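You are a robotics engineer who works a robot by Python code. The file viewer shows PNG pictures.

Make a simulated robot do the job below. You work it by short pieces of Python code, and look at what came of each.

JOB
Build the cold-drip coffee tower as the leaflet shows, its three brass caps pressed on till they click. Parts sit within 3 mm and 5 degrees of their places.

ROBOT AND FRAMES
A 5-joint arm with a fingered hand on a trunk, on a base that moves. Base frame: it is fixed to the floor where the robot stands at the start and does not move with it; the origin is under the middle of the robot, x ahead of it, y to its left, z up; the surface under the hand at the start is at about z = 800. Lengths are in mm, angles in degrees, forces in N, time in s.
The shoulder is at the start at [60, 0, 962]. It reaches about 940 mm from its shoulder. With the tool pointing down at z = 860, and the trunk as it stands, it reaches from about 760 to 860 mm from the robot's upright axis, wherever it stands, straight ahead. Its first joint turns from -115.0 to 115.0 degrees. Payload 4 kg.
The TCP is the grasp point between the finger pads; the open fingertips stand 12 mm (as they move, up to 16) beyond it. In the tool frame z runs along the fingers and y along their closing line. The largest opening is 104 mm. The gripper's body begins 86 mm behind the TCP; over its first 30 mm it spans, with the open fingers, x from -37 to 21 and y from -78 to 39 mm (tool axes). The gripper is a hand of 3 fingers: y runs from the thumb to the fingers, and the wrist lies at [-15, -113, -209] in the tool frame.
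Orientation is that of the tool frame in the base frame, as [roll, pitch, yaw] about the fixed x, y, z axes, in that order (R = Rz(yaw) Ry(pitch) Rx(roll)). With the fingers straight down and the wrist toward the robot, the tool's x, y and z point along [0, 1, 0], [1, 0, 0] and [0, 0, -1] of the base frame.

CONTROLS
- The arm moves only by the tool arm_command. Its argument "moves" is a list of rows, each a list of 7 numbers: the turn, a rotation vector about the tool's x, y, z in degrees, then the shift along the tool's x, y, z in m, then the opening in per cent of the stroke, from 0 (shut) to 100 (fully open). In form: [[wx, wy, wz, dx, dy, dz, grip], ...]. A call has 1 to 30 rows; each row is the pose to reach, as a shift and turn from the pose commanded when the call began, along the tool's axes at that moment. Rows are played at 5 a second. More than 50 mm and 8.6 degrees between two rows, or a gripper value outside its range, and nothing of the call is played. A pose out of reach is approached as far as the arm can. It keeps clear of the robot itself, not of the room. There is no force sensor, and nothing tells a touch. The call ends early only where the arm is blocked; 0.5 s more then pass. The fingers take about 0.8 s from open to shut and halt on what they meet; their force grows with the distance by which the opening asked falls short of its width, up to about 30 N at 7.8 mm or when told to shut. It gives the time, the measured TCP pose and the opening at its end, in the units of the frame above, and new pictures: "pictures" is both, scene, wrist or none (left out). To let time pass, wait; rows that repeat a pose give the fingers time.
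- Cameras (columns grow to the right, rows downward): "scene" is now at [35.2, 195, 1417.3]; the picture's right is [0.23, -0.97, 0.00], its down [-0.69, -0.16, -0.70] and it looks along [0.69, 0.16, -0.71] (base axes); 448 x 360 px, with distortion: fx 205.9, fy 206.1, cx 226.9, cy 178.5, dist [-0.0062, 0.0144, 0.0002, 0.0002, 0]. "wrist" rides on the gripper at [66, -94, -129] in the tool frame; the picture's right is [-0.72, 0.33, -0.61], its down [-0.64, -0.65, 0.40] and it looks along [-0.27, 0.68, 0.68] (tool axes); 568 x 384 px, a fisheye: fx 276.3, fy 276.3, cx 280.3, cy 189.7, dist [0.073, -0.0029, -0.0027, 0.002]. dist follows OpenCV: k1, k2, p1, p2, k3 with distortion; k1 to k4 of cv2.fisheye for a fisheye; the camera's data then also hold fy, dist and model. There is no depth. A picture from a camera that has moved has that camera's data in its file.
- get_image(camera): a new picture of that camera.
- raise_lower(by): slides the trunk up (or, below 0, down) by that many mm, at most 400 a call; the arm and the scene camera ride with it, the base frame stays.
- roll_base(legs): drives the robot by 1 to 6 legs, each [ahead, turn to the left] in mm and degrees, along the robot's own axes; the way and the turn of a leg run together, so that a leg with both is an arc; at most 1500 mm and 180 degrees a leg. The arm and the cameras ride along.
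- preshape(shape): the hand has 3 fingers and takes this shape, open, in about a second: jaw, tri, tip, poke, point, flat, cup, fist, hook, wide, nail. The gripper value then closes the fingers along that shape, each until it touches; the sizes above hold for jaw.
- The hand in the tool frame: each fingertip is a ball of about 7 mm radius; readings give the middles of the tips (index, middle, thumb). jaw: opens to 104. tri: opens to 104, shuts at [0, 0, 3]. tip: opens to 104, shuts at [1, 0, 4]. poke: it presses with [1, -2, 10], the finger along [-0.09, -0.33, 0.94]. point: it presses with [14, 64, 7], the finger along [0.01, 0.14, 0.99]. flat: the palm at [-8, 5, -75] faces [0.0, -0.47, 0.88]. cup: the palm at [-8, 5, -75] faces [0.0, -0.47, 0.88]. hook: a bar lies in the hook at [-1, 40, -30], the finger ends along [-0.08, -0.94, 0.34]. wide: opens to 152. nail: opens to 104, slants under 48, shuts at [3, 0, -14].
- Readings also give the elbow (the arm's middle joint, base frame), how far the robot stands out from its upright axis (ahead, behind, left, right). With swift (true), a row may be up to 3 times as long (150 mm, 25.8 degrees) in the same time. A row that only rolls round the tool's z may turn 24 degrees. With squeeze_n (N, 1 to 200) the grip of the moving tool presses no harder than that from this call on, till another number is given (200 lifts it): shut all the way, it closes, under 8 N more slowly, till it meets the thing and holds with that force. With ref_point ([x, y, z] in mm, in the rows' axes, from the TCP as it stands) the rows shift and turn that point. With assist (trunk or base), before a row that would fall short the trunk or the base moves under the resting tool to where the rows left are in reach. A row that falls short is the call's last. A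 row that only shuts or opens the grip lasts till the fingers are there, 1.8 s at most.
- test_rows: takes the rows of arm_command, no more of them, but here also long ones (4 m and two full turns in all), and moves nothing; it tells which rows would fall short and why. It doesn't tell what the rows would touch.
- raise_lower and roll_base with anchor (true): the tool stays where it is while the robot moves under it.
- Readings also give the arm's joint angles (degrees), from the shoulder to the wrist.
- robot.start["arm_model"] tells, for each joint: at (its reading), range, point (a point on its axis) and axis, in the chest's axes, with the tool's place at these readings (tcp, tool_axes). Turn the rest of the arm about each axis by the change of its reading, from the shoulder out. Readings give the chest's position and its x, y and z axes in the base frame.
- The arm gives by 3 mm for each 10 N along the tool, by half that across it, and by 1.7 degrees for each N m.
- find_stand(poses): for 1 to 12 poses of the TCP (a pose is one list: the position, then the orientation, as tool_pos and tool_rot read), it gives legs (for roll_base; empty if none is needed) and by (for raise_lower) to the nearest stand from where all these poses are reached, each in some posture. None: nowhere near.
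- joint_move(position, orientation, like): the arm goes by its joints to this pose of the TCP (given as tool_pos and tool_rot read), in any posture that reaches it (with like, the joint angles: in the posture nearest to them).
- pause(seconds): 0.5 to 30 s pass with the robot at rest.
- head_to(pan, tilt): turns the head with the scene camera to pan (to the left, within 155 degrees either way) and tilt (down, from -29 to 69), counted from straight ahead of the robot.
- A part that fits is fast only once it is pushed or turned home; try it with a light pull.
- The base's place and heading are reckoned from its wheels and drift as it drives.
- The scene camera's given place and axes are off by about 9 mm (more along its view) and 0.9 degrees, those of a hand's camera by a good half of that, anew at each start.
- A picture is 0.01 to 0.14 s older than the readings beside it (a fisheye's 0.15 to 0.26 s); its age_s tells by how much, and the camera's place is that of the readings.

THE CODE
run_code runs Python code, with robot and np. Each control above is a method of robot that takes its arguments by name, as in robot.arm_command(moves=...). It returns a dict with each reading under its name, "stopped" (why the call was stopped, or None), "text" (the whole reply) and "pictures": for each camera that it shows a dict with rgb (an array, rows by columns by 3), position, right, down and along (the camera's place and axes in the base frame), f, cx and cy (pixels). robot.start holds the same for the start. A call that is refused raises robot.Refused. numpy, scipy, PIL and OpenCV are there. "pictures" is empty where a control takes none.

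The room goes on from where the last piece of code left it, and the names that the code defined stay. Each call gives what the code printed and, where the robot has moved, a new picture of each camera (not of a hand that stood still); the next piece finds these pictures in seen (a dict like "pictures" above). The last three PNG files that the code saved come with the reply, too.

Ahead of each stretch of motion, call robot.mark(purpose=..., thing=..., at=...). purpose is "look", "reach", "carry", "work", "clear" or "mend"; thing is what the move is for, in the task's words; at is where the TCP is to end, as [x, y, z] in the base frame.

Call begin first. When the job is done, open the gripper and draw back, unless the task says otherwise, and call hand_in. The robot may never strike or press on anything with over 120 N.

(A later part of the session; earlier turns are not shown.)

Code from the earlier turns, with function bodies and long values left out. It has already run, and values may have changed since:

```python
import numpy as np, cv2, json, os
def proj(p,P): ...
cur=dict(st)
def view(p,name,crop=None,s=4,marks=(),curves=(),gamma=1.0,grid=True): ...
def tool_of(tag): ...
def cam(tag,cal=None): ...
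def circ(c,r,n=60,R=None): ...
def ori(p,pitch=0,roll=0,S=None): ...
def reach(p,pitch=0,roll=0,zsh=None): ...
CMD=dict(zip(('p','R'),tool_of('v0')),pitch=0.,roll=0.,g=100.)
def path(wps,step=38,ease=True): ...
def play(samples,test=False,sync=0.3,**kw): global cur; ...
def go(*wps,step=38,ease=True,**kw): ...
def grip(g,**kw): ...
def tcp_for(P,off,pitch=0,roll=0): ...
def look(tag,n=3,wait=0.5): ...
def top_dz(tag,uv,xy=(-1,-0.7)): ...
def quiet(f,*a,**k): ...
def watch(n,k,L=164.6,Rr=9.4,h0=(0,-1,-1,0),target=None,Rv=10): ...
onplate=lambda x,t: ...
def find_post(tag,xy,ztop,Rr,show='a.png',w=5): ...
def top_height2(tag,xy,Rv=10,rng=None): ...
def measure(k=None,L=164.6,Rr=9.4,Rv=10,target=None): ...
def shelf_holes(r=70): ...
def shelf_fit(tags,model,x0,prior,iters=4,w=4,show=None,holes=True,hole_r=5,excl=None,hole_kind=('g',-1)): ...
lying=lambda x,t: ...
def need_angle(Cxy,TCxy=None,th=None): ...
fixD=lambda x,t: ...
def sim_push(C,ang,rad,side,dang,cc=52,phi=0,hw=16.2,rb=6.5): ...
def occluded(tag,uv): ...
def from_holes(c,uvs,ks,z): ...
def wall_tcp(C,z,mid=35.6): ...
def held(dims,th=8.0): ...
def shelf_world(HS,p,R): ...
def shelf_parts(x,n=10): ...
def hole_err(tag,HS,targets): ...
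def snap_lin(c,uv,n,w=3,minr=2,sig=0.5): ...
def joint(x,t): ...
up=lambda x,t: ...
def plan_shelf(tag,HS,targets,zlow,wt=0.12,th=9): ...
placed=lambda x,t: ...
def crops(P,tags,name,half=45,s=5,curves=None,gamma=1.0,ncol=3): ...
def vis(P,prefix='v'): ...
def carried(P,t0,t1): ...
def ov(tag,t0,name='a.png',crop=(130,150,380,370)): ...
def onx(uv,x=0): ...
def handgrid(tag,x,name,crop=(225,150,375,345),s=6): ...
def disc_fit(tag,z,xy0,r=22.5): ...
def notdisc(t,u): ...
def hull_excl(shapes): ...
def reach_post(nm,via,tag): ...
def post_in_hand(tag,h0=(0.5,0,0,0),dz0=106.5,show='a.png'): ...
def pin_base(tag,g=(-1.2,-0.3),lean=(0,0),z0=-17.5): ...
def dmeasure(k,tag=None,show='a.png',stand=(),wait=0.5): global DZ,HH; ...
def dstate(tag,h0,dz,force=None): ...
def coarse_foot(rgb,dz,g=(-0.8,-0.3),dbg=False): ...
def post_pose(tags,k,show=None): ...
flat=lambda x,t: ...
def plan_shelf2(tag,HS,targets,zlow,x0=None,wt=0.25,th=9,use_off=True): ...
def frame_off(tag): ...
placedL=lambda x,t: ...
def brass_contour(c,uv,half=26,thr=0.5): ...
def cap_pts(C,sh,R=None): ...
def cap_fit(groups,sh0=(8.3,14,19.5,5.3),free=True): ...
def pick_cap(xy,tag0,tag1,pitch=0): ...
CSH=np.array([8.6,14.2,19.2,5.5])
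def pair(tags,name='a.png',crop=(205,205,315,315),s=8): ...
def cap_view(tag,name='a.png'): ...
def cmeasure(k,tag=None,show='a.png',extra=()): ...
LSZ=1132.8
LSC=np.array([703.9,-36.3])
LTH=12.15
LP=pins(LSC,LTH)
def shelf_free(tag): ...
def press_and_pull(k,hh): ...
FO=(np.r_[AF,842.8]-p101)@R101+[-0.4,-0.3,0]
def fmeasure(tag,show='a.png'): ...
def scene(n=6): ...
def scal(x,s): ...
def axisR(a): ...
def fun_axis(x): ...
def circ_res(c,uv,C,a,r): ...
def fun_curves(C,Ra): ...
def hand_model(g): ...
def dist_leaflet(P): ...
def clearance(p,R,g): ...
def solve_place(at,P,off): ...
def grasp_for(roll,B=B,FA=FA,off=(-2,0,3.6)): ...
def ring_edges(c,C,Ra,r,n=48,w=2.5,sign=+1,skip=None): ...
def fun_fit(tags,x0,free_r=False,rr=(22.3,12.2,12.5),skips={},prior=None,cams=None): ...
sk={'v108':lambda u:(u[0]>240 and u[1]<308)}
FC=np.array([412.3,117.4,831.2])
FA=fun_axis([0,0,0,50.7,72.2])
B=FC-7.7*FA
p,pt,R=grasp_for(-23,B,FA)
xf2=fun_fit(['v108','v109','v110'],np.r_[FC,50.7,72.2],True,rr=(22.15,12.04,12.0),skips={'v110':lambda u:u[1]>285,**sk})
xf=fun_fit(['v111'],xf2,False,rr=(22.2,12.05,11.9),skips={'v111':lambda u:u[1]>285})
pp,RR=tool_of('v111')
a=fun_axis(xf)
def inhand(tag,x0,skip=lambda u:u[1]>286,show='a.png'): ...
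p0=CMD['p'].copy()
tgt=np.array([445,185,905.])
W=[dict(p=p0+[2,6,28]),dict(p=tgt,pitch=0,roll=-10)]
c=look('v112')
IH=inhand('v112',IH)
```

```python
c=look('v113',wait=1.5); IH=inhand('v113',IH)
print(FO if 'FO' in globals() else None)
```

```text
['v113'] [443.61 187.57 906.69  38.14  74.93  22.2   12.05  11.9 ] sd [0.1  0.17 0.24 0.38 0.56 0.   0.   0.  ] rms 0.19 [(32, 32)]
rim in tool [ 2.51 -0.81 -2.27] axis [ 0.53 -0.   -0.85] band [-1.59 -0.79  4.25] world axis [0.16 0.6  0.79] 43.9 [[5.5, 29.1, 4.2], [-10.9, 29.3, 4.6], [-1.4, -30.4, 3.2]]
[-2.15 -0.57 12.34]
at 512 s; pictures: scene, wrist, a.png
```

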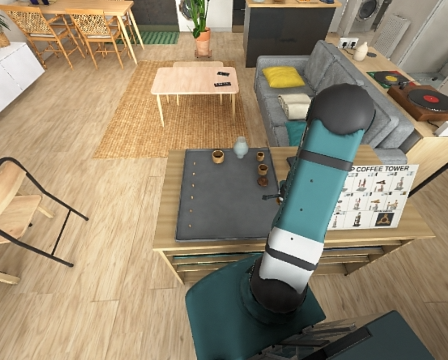

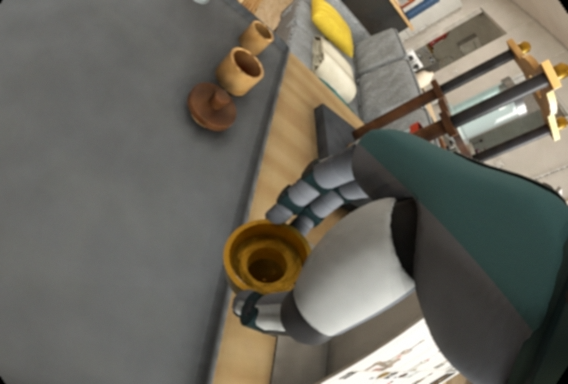

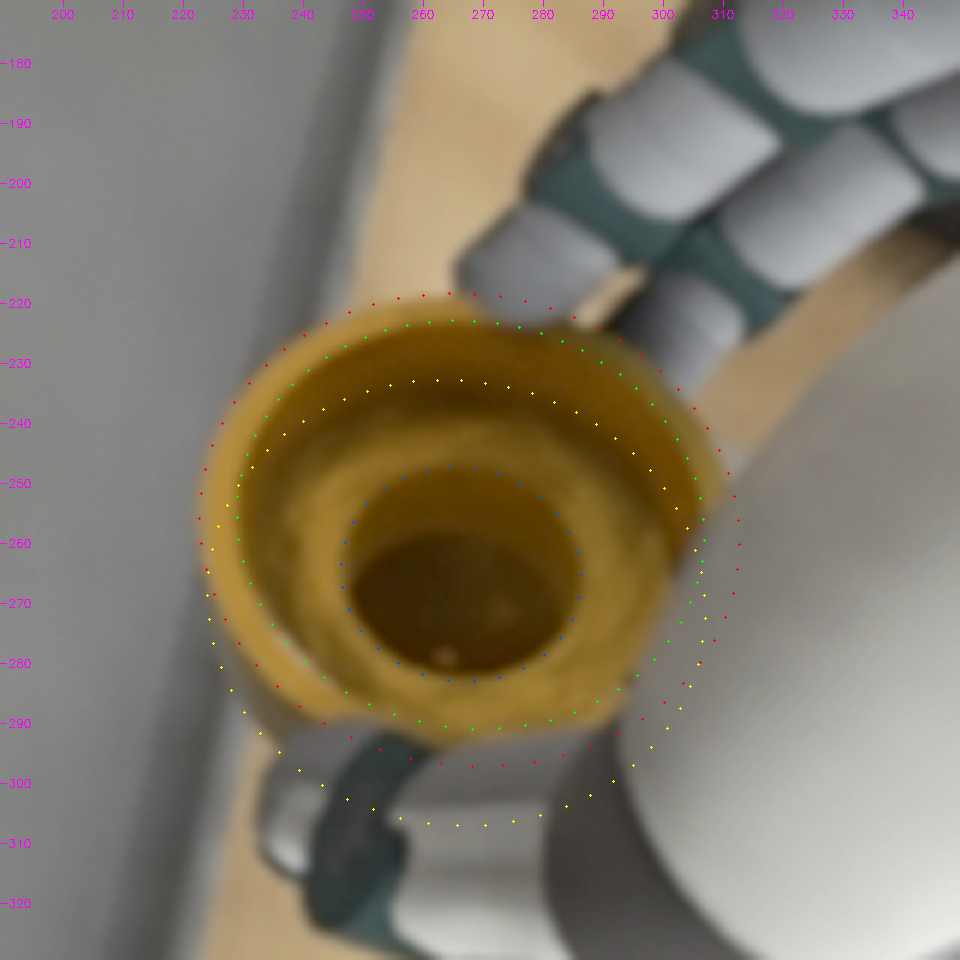

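```python
print(CSH)
def fun_pts(IH,p,R):
    C=p+R@IH[0]; a=R@IH[1]; Ra=axisR(a)
    return np.vstack([circ(C,25.8,24,R=Ra),circ(C-16*a,25.8,24,R=Ra),circ(C-28*a,15.5,12,R=Ra),circ(C-48*a,4,6,R=Ra)])
def tower_clear(P,r=0):
    "least distance of points to posts+caps, and to the top shelf taken as a disc"
    d=[np.hypot(np.maximum(0,np.linalg.norm(P[:,:2]-np.array(q),axis=1)-12),np.maximum(0,P[:,2]-1153))-r for q in LP]
    sh=np.hypot(np.maximum(0,np.linalg.norm(P[:,:2]-LSC,axis=1)-88),np.maximum(0,P[:,2]-LSZ))-r
    return round(float(np.min(d)),1),round(float(sh.min()),1)
def chk(W,step=38,g=44,held=None):
    for x in path(W,step):
        R=ori(x[:3],x[3],x[4]); H=hand_model(g); P=x[:3]+H[:,:3]@R.T
        print(x.round(1),'leaf',(dist_leaflet(P)-H[:,3]).min().round(),'hand-tower',tower_clear(P,H[:,3]),'held-tower',tower_clear(held(x[:3],R)) if held else '', 'reach',reach(x[:3],x[3],x[4]).round())
UO=IH[0]-16*IH[1]
Pg=np.r_[LSC,LSZ]; pl=solve_place(IH[1],Pg,UO); pf=tcp_for(Pg,UO,*pl); Rf=ori(pf,*pl)
print(pl,pf,Rf@IH[1],reach(pf,*pl),Rf.round(2))
for g in (44,56,62):
    H=hand_model(g); P=pf+H[:,:3]@Rf.T; print(g,tower_clear(P,H[:,3]))
print([(pf+Rf@np.array(t)-Pg).round(1) for t in cur['fingertips']])
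W=[dict(p=[530,175,1060],pitch=6,roll=18),dict(p=[610,110,1205],pitch=pl[0],roll=pl[1]-3),dict(p=pf+[0,0,58],pitch=pl[0],roll=pl[1])]
chk(W,held=lambda p,R:fun_pts(IH,p,R))
play(path(W+[dict(p=pf)],38),test=True)
```

```text
[ 8.6 14.2 19.2  5.5]
[10.32 46.42] [ 703.35  -37.38 1145.54] [-0. -0.  1.] 590.8598417909253 [[ 0.79  0.37  0.49]
 [ 0.31 -0.93  0.2 ]
 [ 0.53 -0.   -0.85]]
44 (5.2, -3.4)
56 (4.2, -3.5)
62 (2.9, -3.5)
[array([ 16.6, -25.6,  12. ]), array([  4. , -30.8,   2.9]), array([-11.3,  27.4,   9.4])]
[450.2 184.2 915.3   0.4  -8.2  32. ] leaf 68.0 hand-tower (202.1, 195.8) held-tower (227.8, 221.1) reach 311.0
[461.2 183.  935.2   1.2  -4.6  32. ] leaf 62.0 hand-tower (192.6, 186.3) held-tower (218.7, 212.2) reach 315.0
[477.6 181.1 965.    2.3   0.8  32. ] leaf 54.0 hand-tower (178.7, 172.6) held-tower (205.2, 198.9) reach 323.0
[494.1 179.2 994.8   3.5   6.2  32. ] leaf 50.0 hand-tower (165.3, 159.3) held-tower (192.1, 185.9) reach 333.0
[ 510.5  177.3 1024.7    4.6   11.6   32. ] leaf 59.0 hand-tower (152.4, 146.4) held-tower (179.4, 173.4) reach 344.0
[ 526.9  174.1 1054.4    5.8   17.    32. ] leaf 76.0 hand-tower (139.1, 133.1) held-tower (166.5, 160.4) reach 359.0
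[ 543.2  164.3 1083.9    6.7   22.2   32. ] leaf 85.0 hand-tower (121.3, 115.3) held-tower (149.0, 142.9) reach 377.0
[ 559.3  151.2 1113.1    7.6   27.3   32. ] leaf 97.0 hand-tower (101.7, 96.1) held-tower (129.2, 122.9) reach 397.0
[ 575.4  138.1 1142.4    8.5   32.4   32. ] leaf 118.0 hand-tower (84.0, 82.8) held-tower (109.4, 103.0) reach 419.0
[ 591.6  125.  1171.6    9.3   37.6   32. ] leaf 142.0 hand-tower (71.9, 74.7) held-tower (90.1, 87.5) reach 441.0
[ 608.1  109.6 1197.1   10.1   42.1   32. ] leaf 166.0 hand-tower (64.8, 73.0) held-tower (75.8, 80.5) reach 465.0
[ 626.5   83.9 1204.7   10.3   44.    32. ] leaf 178.0 hand-tower (47.1, 61.6) held-tower (54.7, 57.8) reach 491.0
[ 645.7   53.6 1204.4   10.3   44.6   32. ] leaf 189.0 hand-tower (35.8, 56.0) held-tower (24.9, 31.0) reach 518.0
[ 664.9   23.3 1204.1   10.3   45.2   32. ] leaf 202.0 hand-tower (37.8, 55.5) held-tower (6.4, 26.5) reach 547.0
[ 684.1   -7.1 1203.8   10.3   45.8   32. ] leaf 216.0 hand-tower (41.4, 55.1) held-tower (20.4, 26.3) reach 576.0
[ 696.9  -27.3 1203.6   10.3   46.2   32. ] leaf 226.0 hand-tower (45.3, 54.7) held-tower (40.7, 26.1) reach 596.0
[ 703.3  -37.4 1203.5   10.3   46.4   32. ] leaf 230.0 hand-tower (44.8, 54.6) held-tower (49.7, 26.0) reach 606.0
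every row is in reach
fingertips at the last pose, as now bent (base frame): [[721.0, -62.0, 1145.0], [707.0, -67.0, 1136.0], [693.0, -9.0, 1143.0]]
at 512 s; pictures: scene, wrist
```

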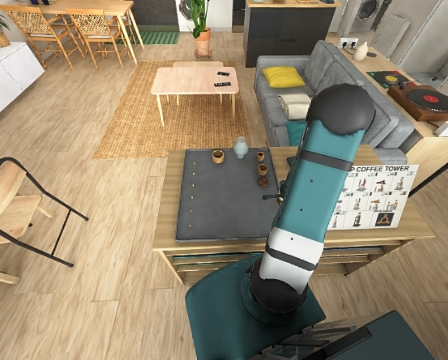

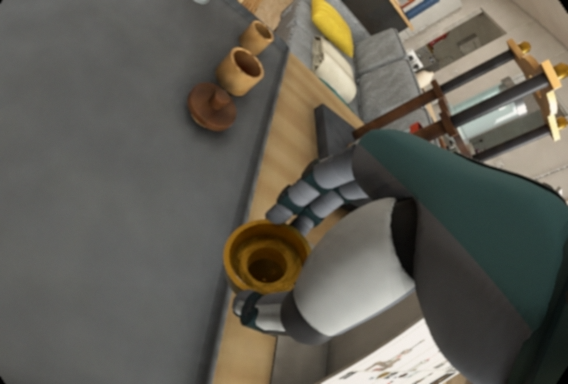

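```python
W=[dict(p=[530,178,1065],pitch=6,roll=18),dict(p=[605,118,1218],pitch=pl[0],roll=pl[1]-3),dict(p=pf+[-4,6,76],pitch=pl[0],roll=pl[1]),dict(p=pf+[0,0,44])]
chk(W,step=30,held=lambda p,R:fun_pts(IH,p,R))
go(*W,step=30,sync=0.15)
c=look('v114'); IH=inhand('v114',IH)
view(c,'b.png',(120,120,420,384),4,gamma=0.8,curves=[proj(c,circ(Pg,16.2)),proj(c,circ(Pg,43.8))]+[proj(c,cap_pts(np.r_[LP[j],LSZ],CSH)) for j in range(3)])
```

```text
[449.1 184.5 913.6   0.3  -8.6  32. ] leaf 69.0 hand-tower (203.1, 196.8) held-tower (228.8, 222.1) reach 310.0
[457.9 183.8 930.1   0.9  -5.7  32. ] leaf 64.0 hand-tower (195.7, 189.4) held-tower (221.7, 215.2) reach 313.0
[471.1 182.7 954.8   1.9  -1.3  32. ] leaf 58.0 hand-tower (184.8, 178.6) held-tower (211.2, 204.7) reach 319.0
[484.3 181.7 979.5   2.8   3.   32. ] leaf 52.0 hand-tower (174.2, 168.1) held-tower (200.7, 194.5) reach 326.0
[ 497.5  180.6 1004.2    3.7    7.3   32. ] leaf 53.0 hand-tower (163.9, 157.9) held-tower (190.6, 184.6) reach 334.0
[ 510.7  179.5 1028.9    4.6   11.7   32. ] leaf 64.0 hand-tower (153.9, 147.9) held-tower (180.9, 174.9) reach 344.0
[ 523.9  178.5 1053.6    5.6   16.    32. ] leaf 78.0 hand-tower (144.3, 138.3) held-tower (171.7, 165.6) reach 355.0
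[ 536.5  172.8 1078.2    6.4   20.2   32. ] leaf 85.0 hand-tower (131.9, 125.9) held-tower (159.7, 153.6) reach 369.0
[ 548.4  163.3 1102.6    7.1   24.2   32. ] leaf 92.0 hand-tower (117.3, 111.3) held-tower (145.2, 138.9) reach 384.0
[ 560.4  153.7 1127.     7.8   28.3   32. ] leaf 104.0 hand-tower (102.9, 99.5) held-tower (130.6, 124.3) reach 400.0
[ 572.4  144.1 1151.4    8.4   32.4   32. ] leaf 122.0 hand-tower (92.2, 91.4) held-tower (116.1, 110.0) reach 417.0
[ 584.3  134.5 1175.8    9.1   36.4   32. ] leaf 143.0 hand-tower (84.4, 87.1) held-tower (102.4, 100.2) reach 435.0
[ 596.3  125.  1200.2    9.8   40.5   32. ] leaf 166.0 hand-tower (82.0, 89.6) held-tower (94.5, 97.9) reach 453.0
[ 609.3  110.9 1217.4   10.3   43.4   32. ] leaf 182.0 hand-tower (78.3, 88.5) held-tower (86.9, 92.0) reach 472.0
[ 624.6   87.  1218.7   10.3   44.    32. ] leaf 188.0 hand-tower (60.7, 75.9) held-tower (65.9, 68.5) reach 493.0
[ 639.9   62.7 1219.3   10.3   44.5   32. ] leaf 196.0 hand-tower (51.2, 70.9) held-tower (40.5, 49.3) reach 515.0
[ 655.3   38.3 1219.9   10.3   45.    32. ] leaf 207.0 hand-tower (51.1, 71.3) held-tower (23.5, 42.3) reach 538.0
[ 670.7   14.  1220.5   10.3   45.5   32. ] leaf 218.0 hand-tower (56.8, 71.8) held-tower (22.7, 42.9) reach 561.0
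[ 686.1  -10.4 1221.    10.3   46.    32. ] leaf 229.0 hand-tower (58.7, 72.2) held-tower (32.8, 43.5) reach 585.0
[ 699.   -30.7 1215.6   10.3   46.4   32. ] leaf 235.0 hand-tower (56.7, 66.6) held-tower (49.6, 38.1) reach 603.0
[ 702.2  -35.6 1198.9   10.3   46.4   32. ] leaf 225.0 hand-tower (41.7, 49.9) held-tower (44.8, 21.4) reach 603.0
[ 703.3  -37.4 1189.5   10.3   46.4   32. ] leaf 218.0 hand-tower (34.2, 40.6) held-tower (40.1, 12.0) reach 602.0
at [ 703.8  -37.2 1190.2] err [0.45 0.18 0.66] rot err [ 0.07  0.01 -0.01] gap 43.8 stop None t 516.8 chest z 1190.9
['v114'] [ 704.29  -36.15 1193.2    -1.71 1487.67   22.2    12.05   11.9 ] sd [ 0.17  0.17  0.41  0.52 17.98  0.    0.    0.  ] rms 0.27 [(32, 32)]
rim in tool [ 2.79 -0.87 -2.16] axis [ 0.51  0.01 -0.86] band [-1.14 -0.94  4.47] world axis [-0.02 -0.02  1.  ] 43.6 [[5.5, 29.1, 4.2], [-10.9, 29.4, 3.2], [1.6, -29.0, 2.8]]
at 517 s; pictures: scene, wrist, a.png, b.png
```

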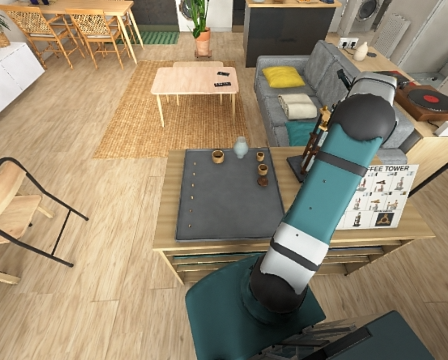

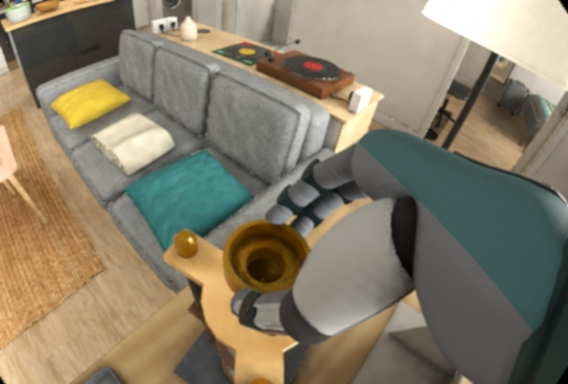

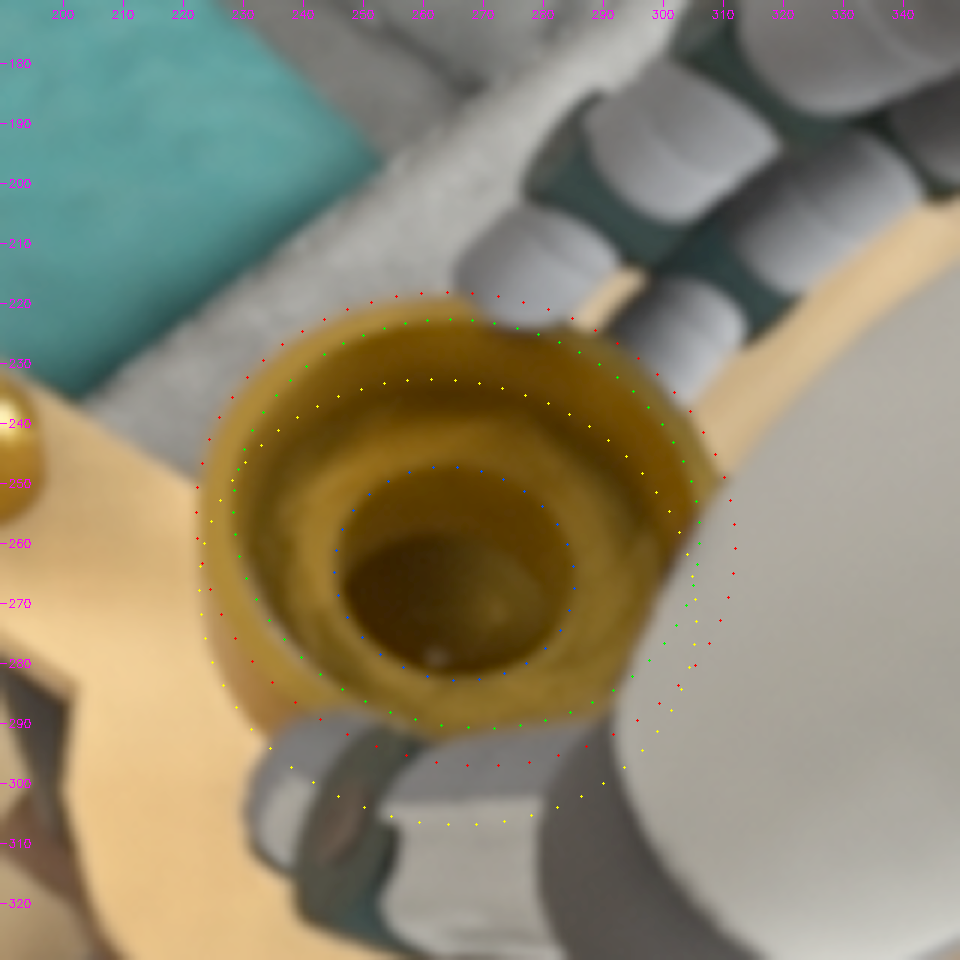

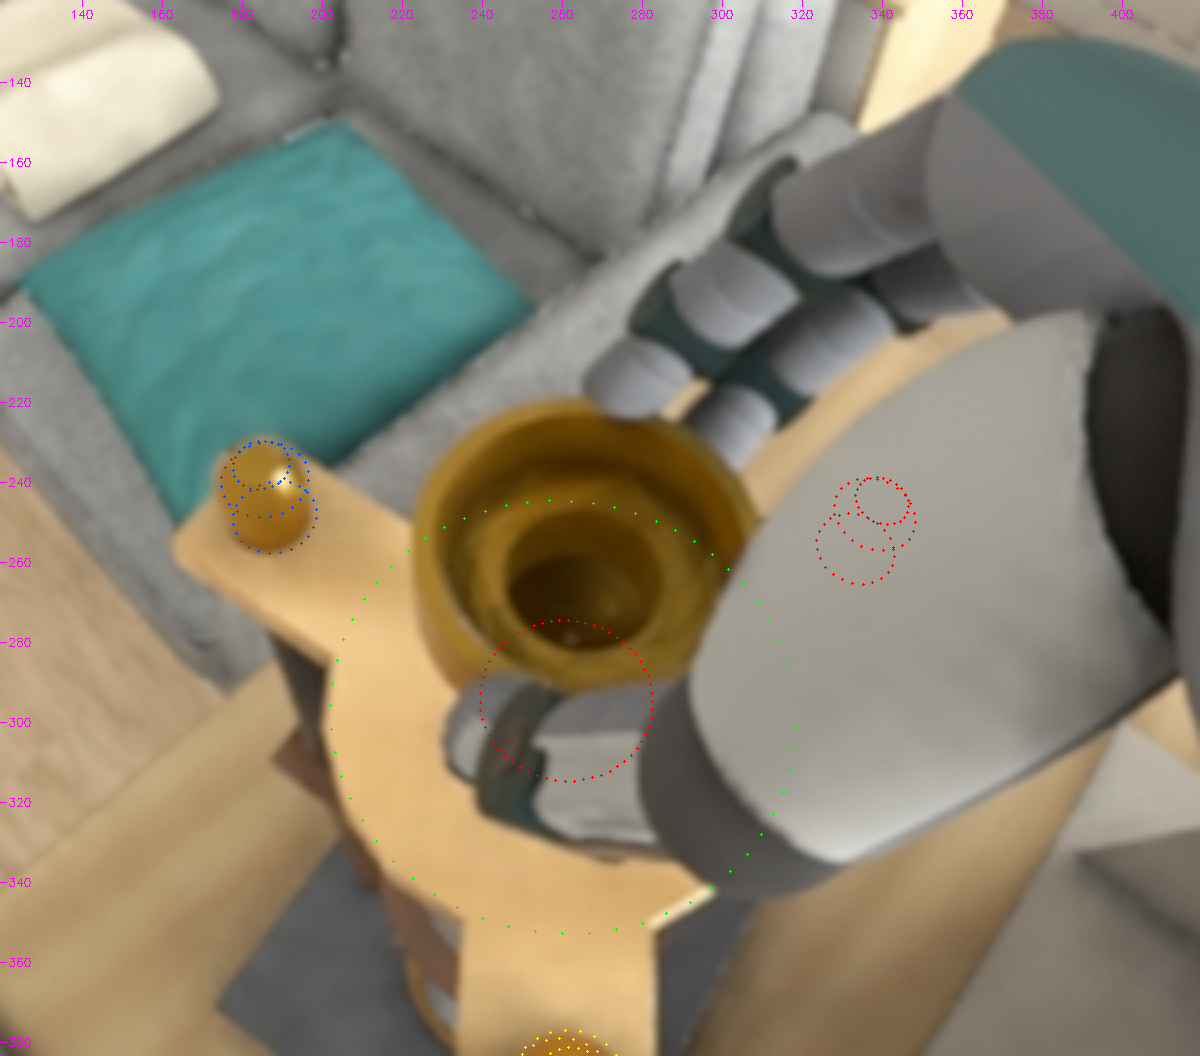

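```python
def fm(tag,show='b.png'):
    c=cam(tag); p,R=tool_of(tag); a=R@IH[1]; b=p+R@IH[0]-16*a
    sh=[fun_pts(IH,p,R)]+[cap_pts(np.r_[LP[j],LSZ],CSH) for j in range(3)]
    x=quiet(shelf_fit,[tag],placedL,[*LSC,LSZ,LTH,0,0],np.array([2,2,1,0.5,1,1]),holes=False,excl=hull_excl(sh),w=3)
    print(tag,'funnel underside',b.round(2),'stem end',(b-12*a).round(2),'shelf',x.round(2),shelf_fit.sd.round(2),'need',(x[:3]-b).round(2),(x[:3]-b+12*a).round(2))
    view(c,show,(140,190,340,384),5,gamma=0.8,curves=[proj(c,circ(b,25.7,R=axisR(a))),proj(c,circ(x[:3],16.2)),proj(c,circ(x[:3],43.8))]+[proj(c,cap_pts(np.r_[np.array(LP[j])+x[:2]-LSC,x[2]],CSH)) for j in range(2)]); return x,b,a
xs,b,a=fm('v114')
```

```text
v114 funnel underside [ 704.61  -35.8  1177.21] stem end [ 704.85  -35.53 1165.21] shelf [ 703.37  -34.66 1133.44   12.05    0.2    -0.17] [0.23 0.18 0.66 0.15 0.84 0.5 ] need [ -1.24   1.14 -43.76] [ -1.48   0.87 -31.77]
at 517 s; pictures: b.png
```

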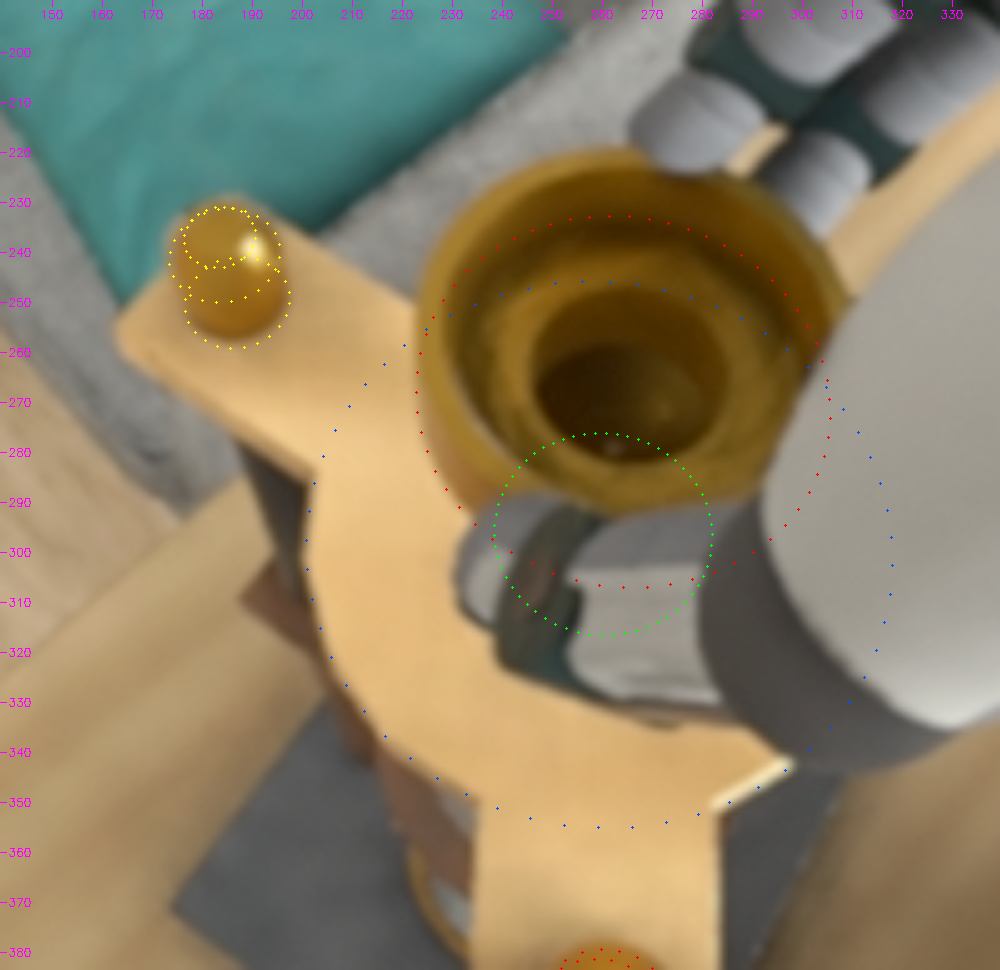

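```python
UO=IH[0]-16*IH[1]
pl=solve_place(IH[1],Pg,UO); print(pl)
pp,RR=tool_of('v114'); e=CMD['p']-pp; print(e)
tg=np.array([703.4,-35.1,1133.2])
go(dict(p=tcp_for(tg+[0,0,17],UO,*pl)+e,pitch=pl[0],roll=pl[1]),step=12,sync=0)
c=look('v115'); IH=inhand('v115',IH); xs,b,a=fm('v115')
```

```text
[10.07 44.12]
[-0.07  0.04 -0.25]
at [ 703.3  -36.8 1163.6] err [ 0.8  -0.4   0.92] rot err [ 0.23  0.04 -0.32] gap 43.3 stop None t 518.6 chest z 1190.9
['v115'] [ 703.61  -35.86 1166.9     0.32 -131.29   22.2    12.05   11.9 ] sd [ 0.16  0.17  0.4   0.52 97.02  0.    0.    0.  ] rms 0.26 [(30, 32)]
rim in tool [ 2.61 -0.84 -2.13] axis [ 0.51  0.01 -0.86] band [-1.29 -0.91  4.51] world axis [-0. -0.  1.] 43.3 [[5.5, 29.1, 4.2], [-10.9, 29.4, 3.2], [0.5, -29.5, 3.4]]
v115 funnel underside [ 703.67  -35.8  1150.9 ] stem end [ 703.71  -35.75 1138.9 ] shelf [ 704.68  -35.08 1134.12   12.18    0.25   -0.05] [0.32 0.19 0.55 0.15 0.75 0.41] need [  1.01   0.71 -16.78] [ 0.97  0.66 -4.78]
at 519 s; pictures: scene, wrist, a.png, b.png
```

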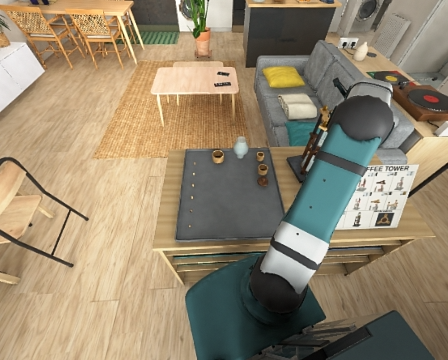

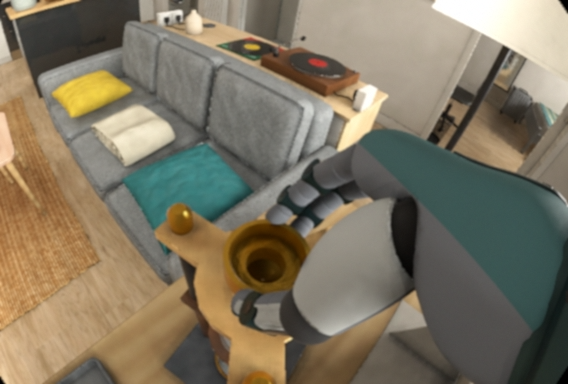

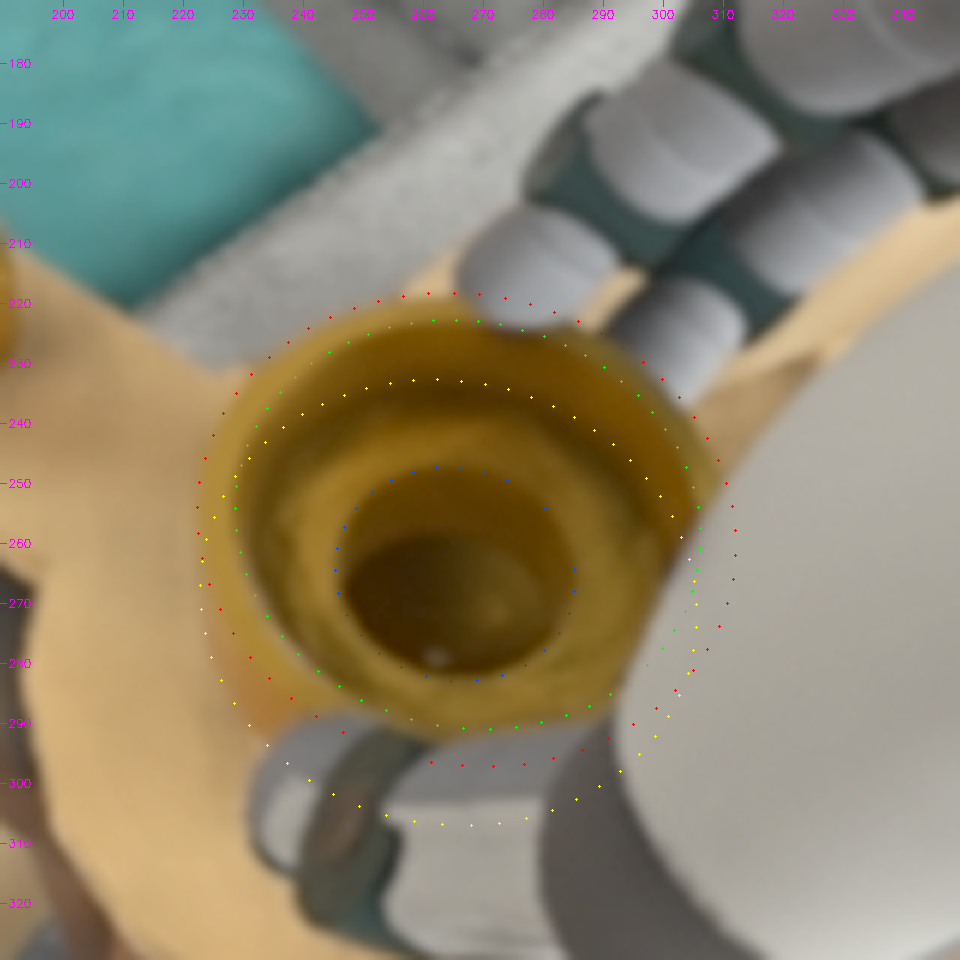

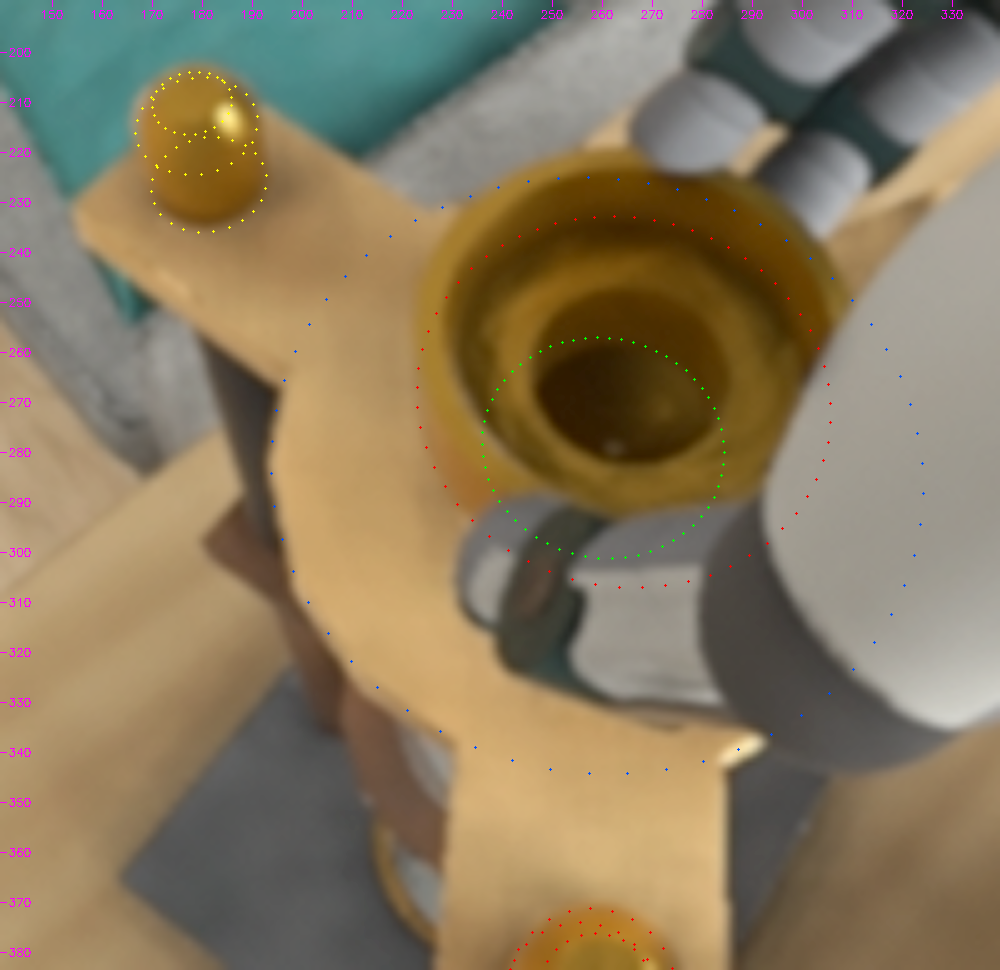

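```python
go(dict(p=CMD['p']+[0.9,0.45,-13.8]),step=6,sync=0)
c=look('v116'); IH=inhand('v116',IH); xs,b,a=fm('v116')
```

```text
at [ 704.4  -36.6 1151.3] err [ 1.   -0.65  2.42] rot err [ 0.23 -0.18 -0.34] gap 43.4 stop None t 520.4 chest z 1191.0
['v116'] [ 703.    -35.53 1154.36    1.23 -204.32   22.2    12.05   11.9 ] sd [ 0.16  0.14  0.35  0.49 18.63  0.    0.    0.  ] rms 0.22 [(31, 32)]
rim in tool [ 2.21 -0.91 -2.08] axis [ 0.5  -0.01 -0.87] band [-1.64 -0.87  4.58] world axis [-0.02  0.01  1.  ] 43.7 [[5.5, 29.1, 4.2], [-11.0, 29.5, 3.6], [0.1, -30.2, 3.1]]
v116 funnel underside [ 703.32  -35.68 1138.36] stem end [ 703.55  -35.78 1126.36] shelf [ 703.75  -35.35 1133.96   12.46    0.26    0.15] [0.29 0.19 0.44 0.12 0.51 0.35] need [ 0.43  0.32 -4.4 ] [0.2  0.43 7.6 ]
at 521 s; pictures: scene, wrist, a.png, b.png
```

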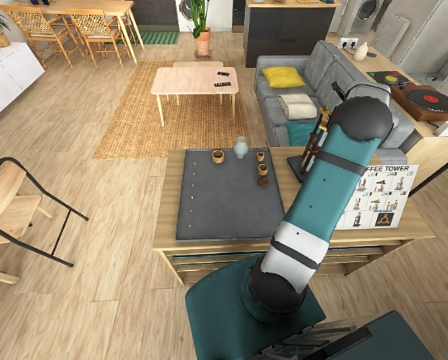

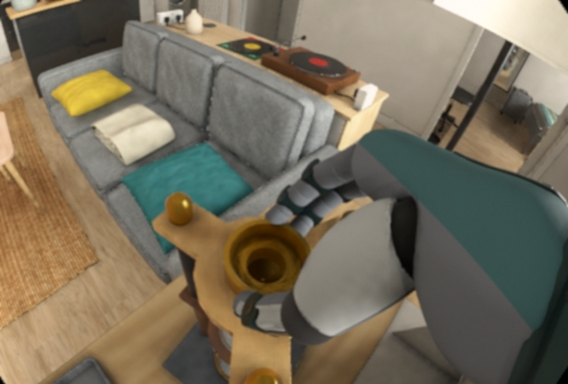

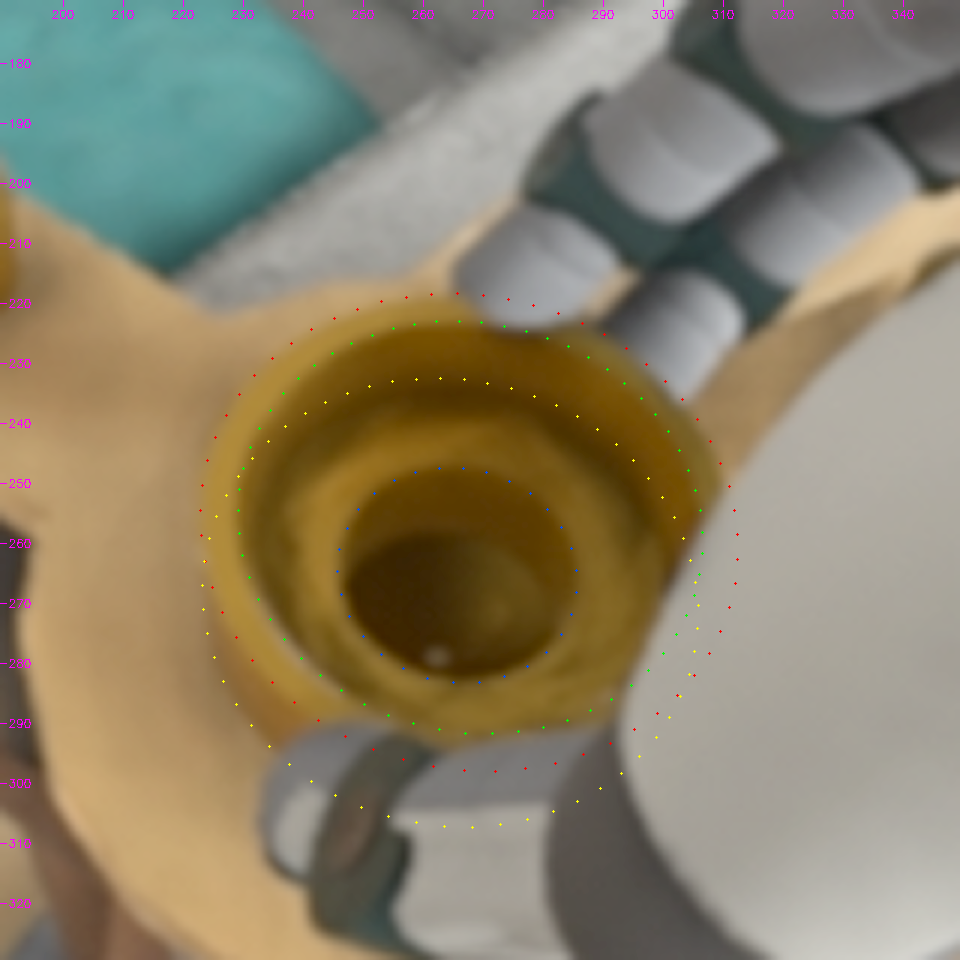

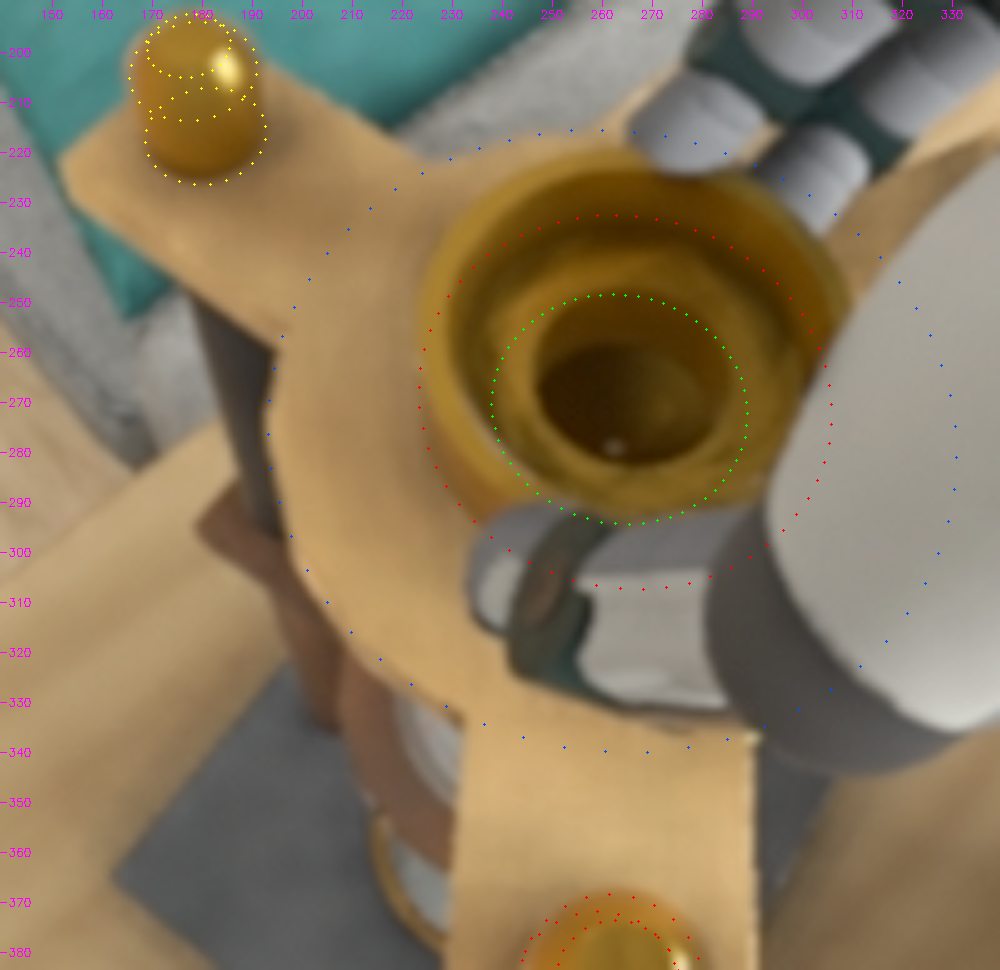

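```python
robot.mark(purpose='clear',thing='amber funnel',at=[float(v) for v in CMD['p']+[0,0,45]])
go(dict(p=CMD['p']+[0,0,1.2],g=54),sync=0,squeeze_n=200)
c=look('v117')
x=fun_fit(['v117'],np.r_[703.7,-35.4,1150,1,10],False,rr=(22.2,12.05,11.9),skips={'v117':lambda u:u[1]>292})
view(c,'a.png',(140,170,360,384),5,gamma=0.8,curves=[proj(c,q) for q in fun_curves(x[:3],axisR(fun_axis(x)))]); print(cur['fingertips'])
```

```text
at [ 701.8  -35.2 1150.8] err [-1.6   0.75  0.72] rot err [-0.2  -0.26 -0.19] gap 48.8 stop None t 521.5 chest z 1190.9
['v117'] [ 702.46  -30.58 1154.41   14.04   83.36   22.2    12.05   11.9 ] sd [ 0.46  0.71  2.24  3.25 12.66  0.01  0.01  0.01] rms 0.64 [(18, 14)]
[[6.0, 35.3, 3.5], [-10.9, 35.0, 3.9], [0.0, -35.5, 3.3]]
at 522 s; pictures: scene, wrist, a.png
```

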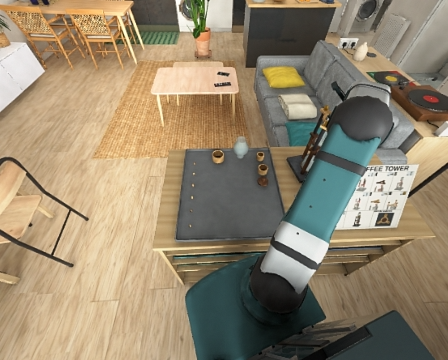

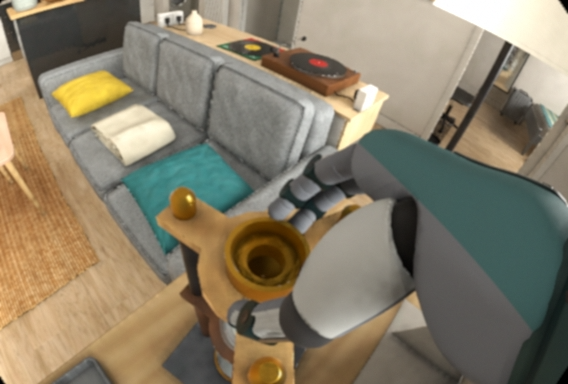

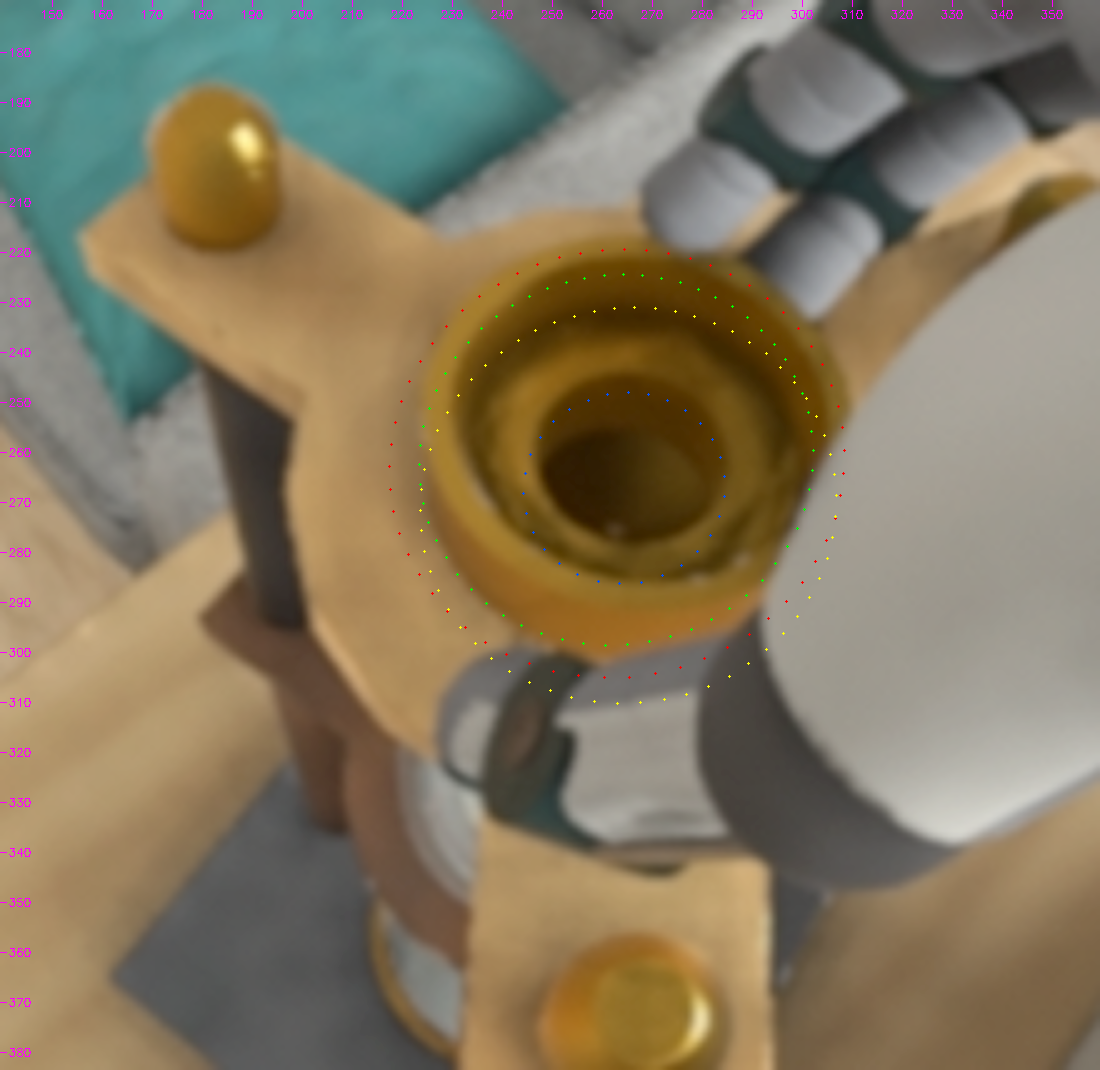

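```python
go(dict(p=CMD['p']+[0,0,8]),dict(p=CMD['p']+[-3,4,50]),step=14,sync=0.3)
c=look('v118')
view(c,'a.png',(140,170,360,384),5,gamma=0.8,curves=[proj(c,q) for q in fun_curves(np.r_[LSC,LSZ+16],np.eye(3))]+[proj(c,circ(Pg,43.8))]+[proj(c,cap_pts(np.r_[LP[j],LSZ],CSH)) for j in range(3)]); print(cur['fingertips'])
for t in ('v117','v118'):
    sh=[np.vstack([circ(Pg,30),circ(Pg+[0,0,17],30)])]+[cap_pts(np.r_[LP[j],LSZ],CSH) for j in range(3)]
    x=quiet(shelf_fit,[t],placedL,[*LSC,LSZ,LTH,0,0],np.array([4,4,1,1.5,1,1]),holes=False,excl=hull_excl(sh),w=6); print(t,x.round(2),shelf_fit.sd.round(2))
```

```text
at [ 699.3  -31.6 1200.6] err [-1.1   0.35  0.52] rot err [ 0.19 -0.31 -0.22] gap 56.8 stop None t 523.8 chest z 1190.9
[[6.0, 35.3, 3.5], [-11.7, 35.0, 3.9], [0.0, -35.5, 3.3]]
v117 [ 704.8   -39.67 1134.19   12.44    0.13    0.05] [0.34 0.23 0.49 0.14 0.5  0.38]
v118 [ 703.45  -34.98 1133.67   12.19    0.52   -0.04] [0.3  0.21 0.56 0.14 0.54 0.49]
at 524 s; pictures: scene, wrist, a.png
```

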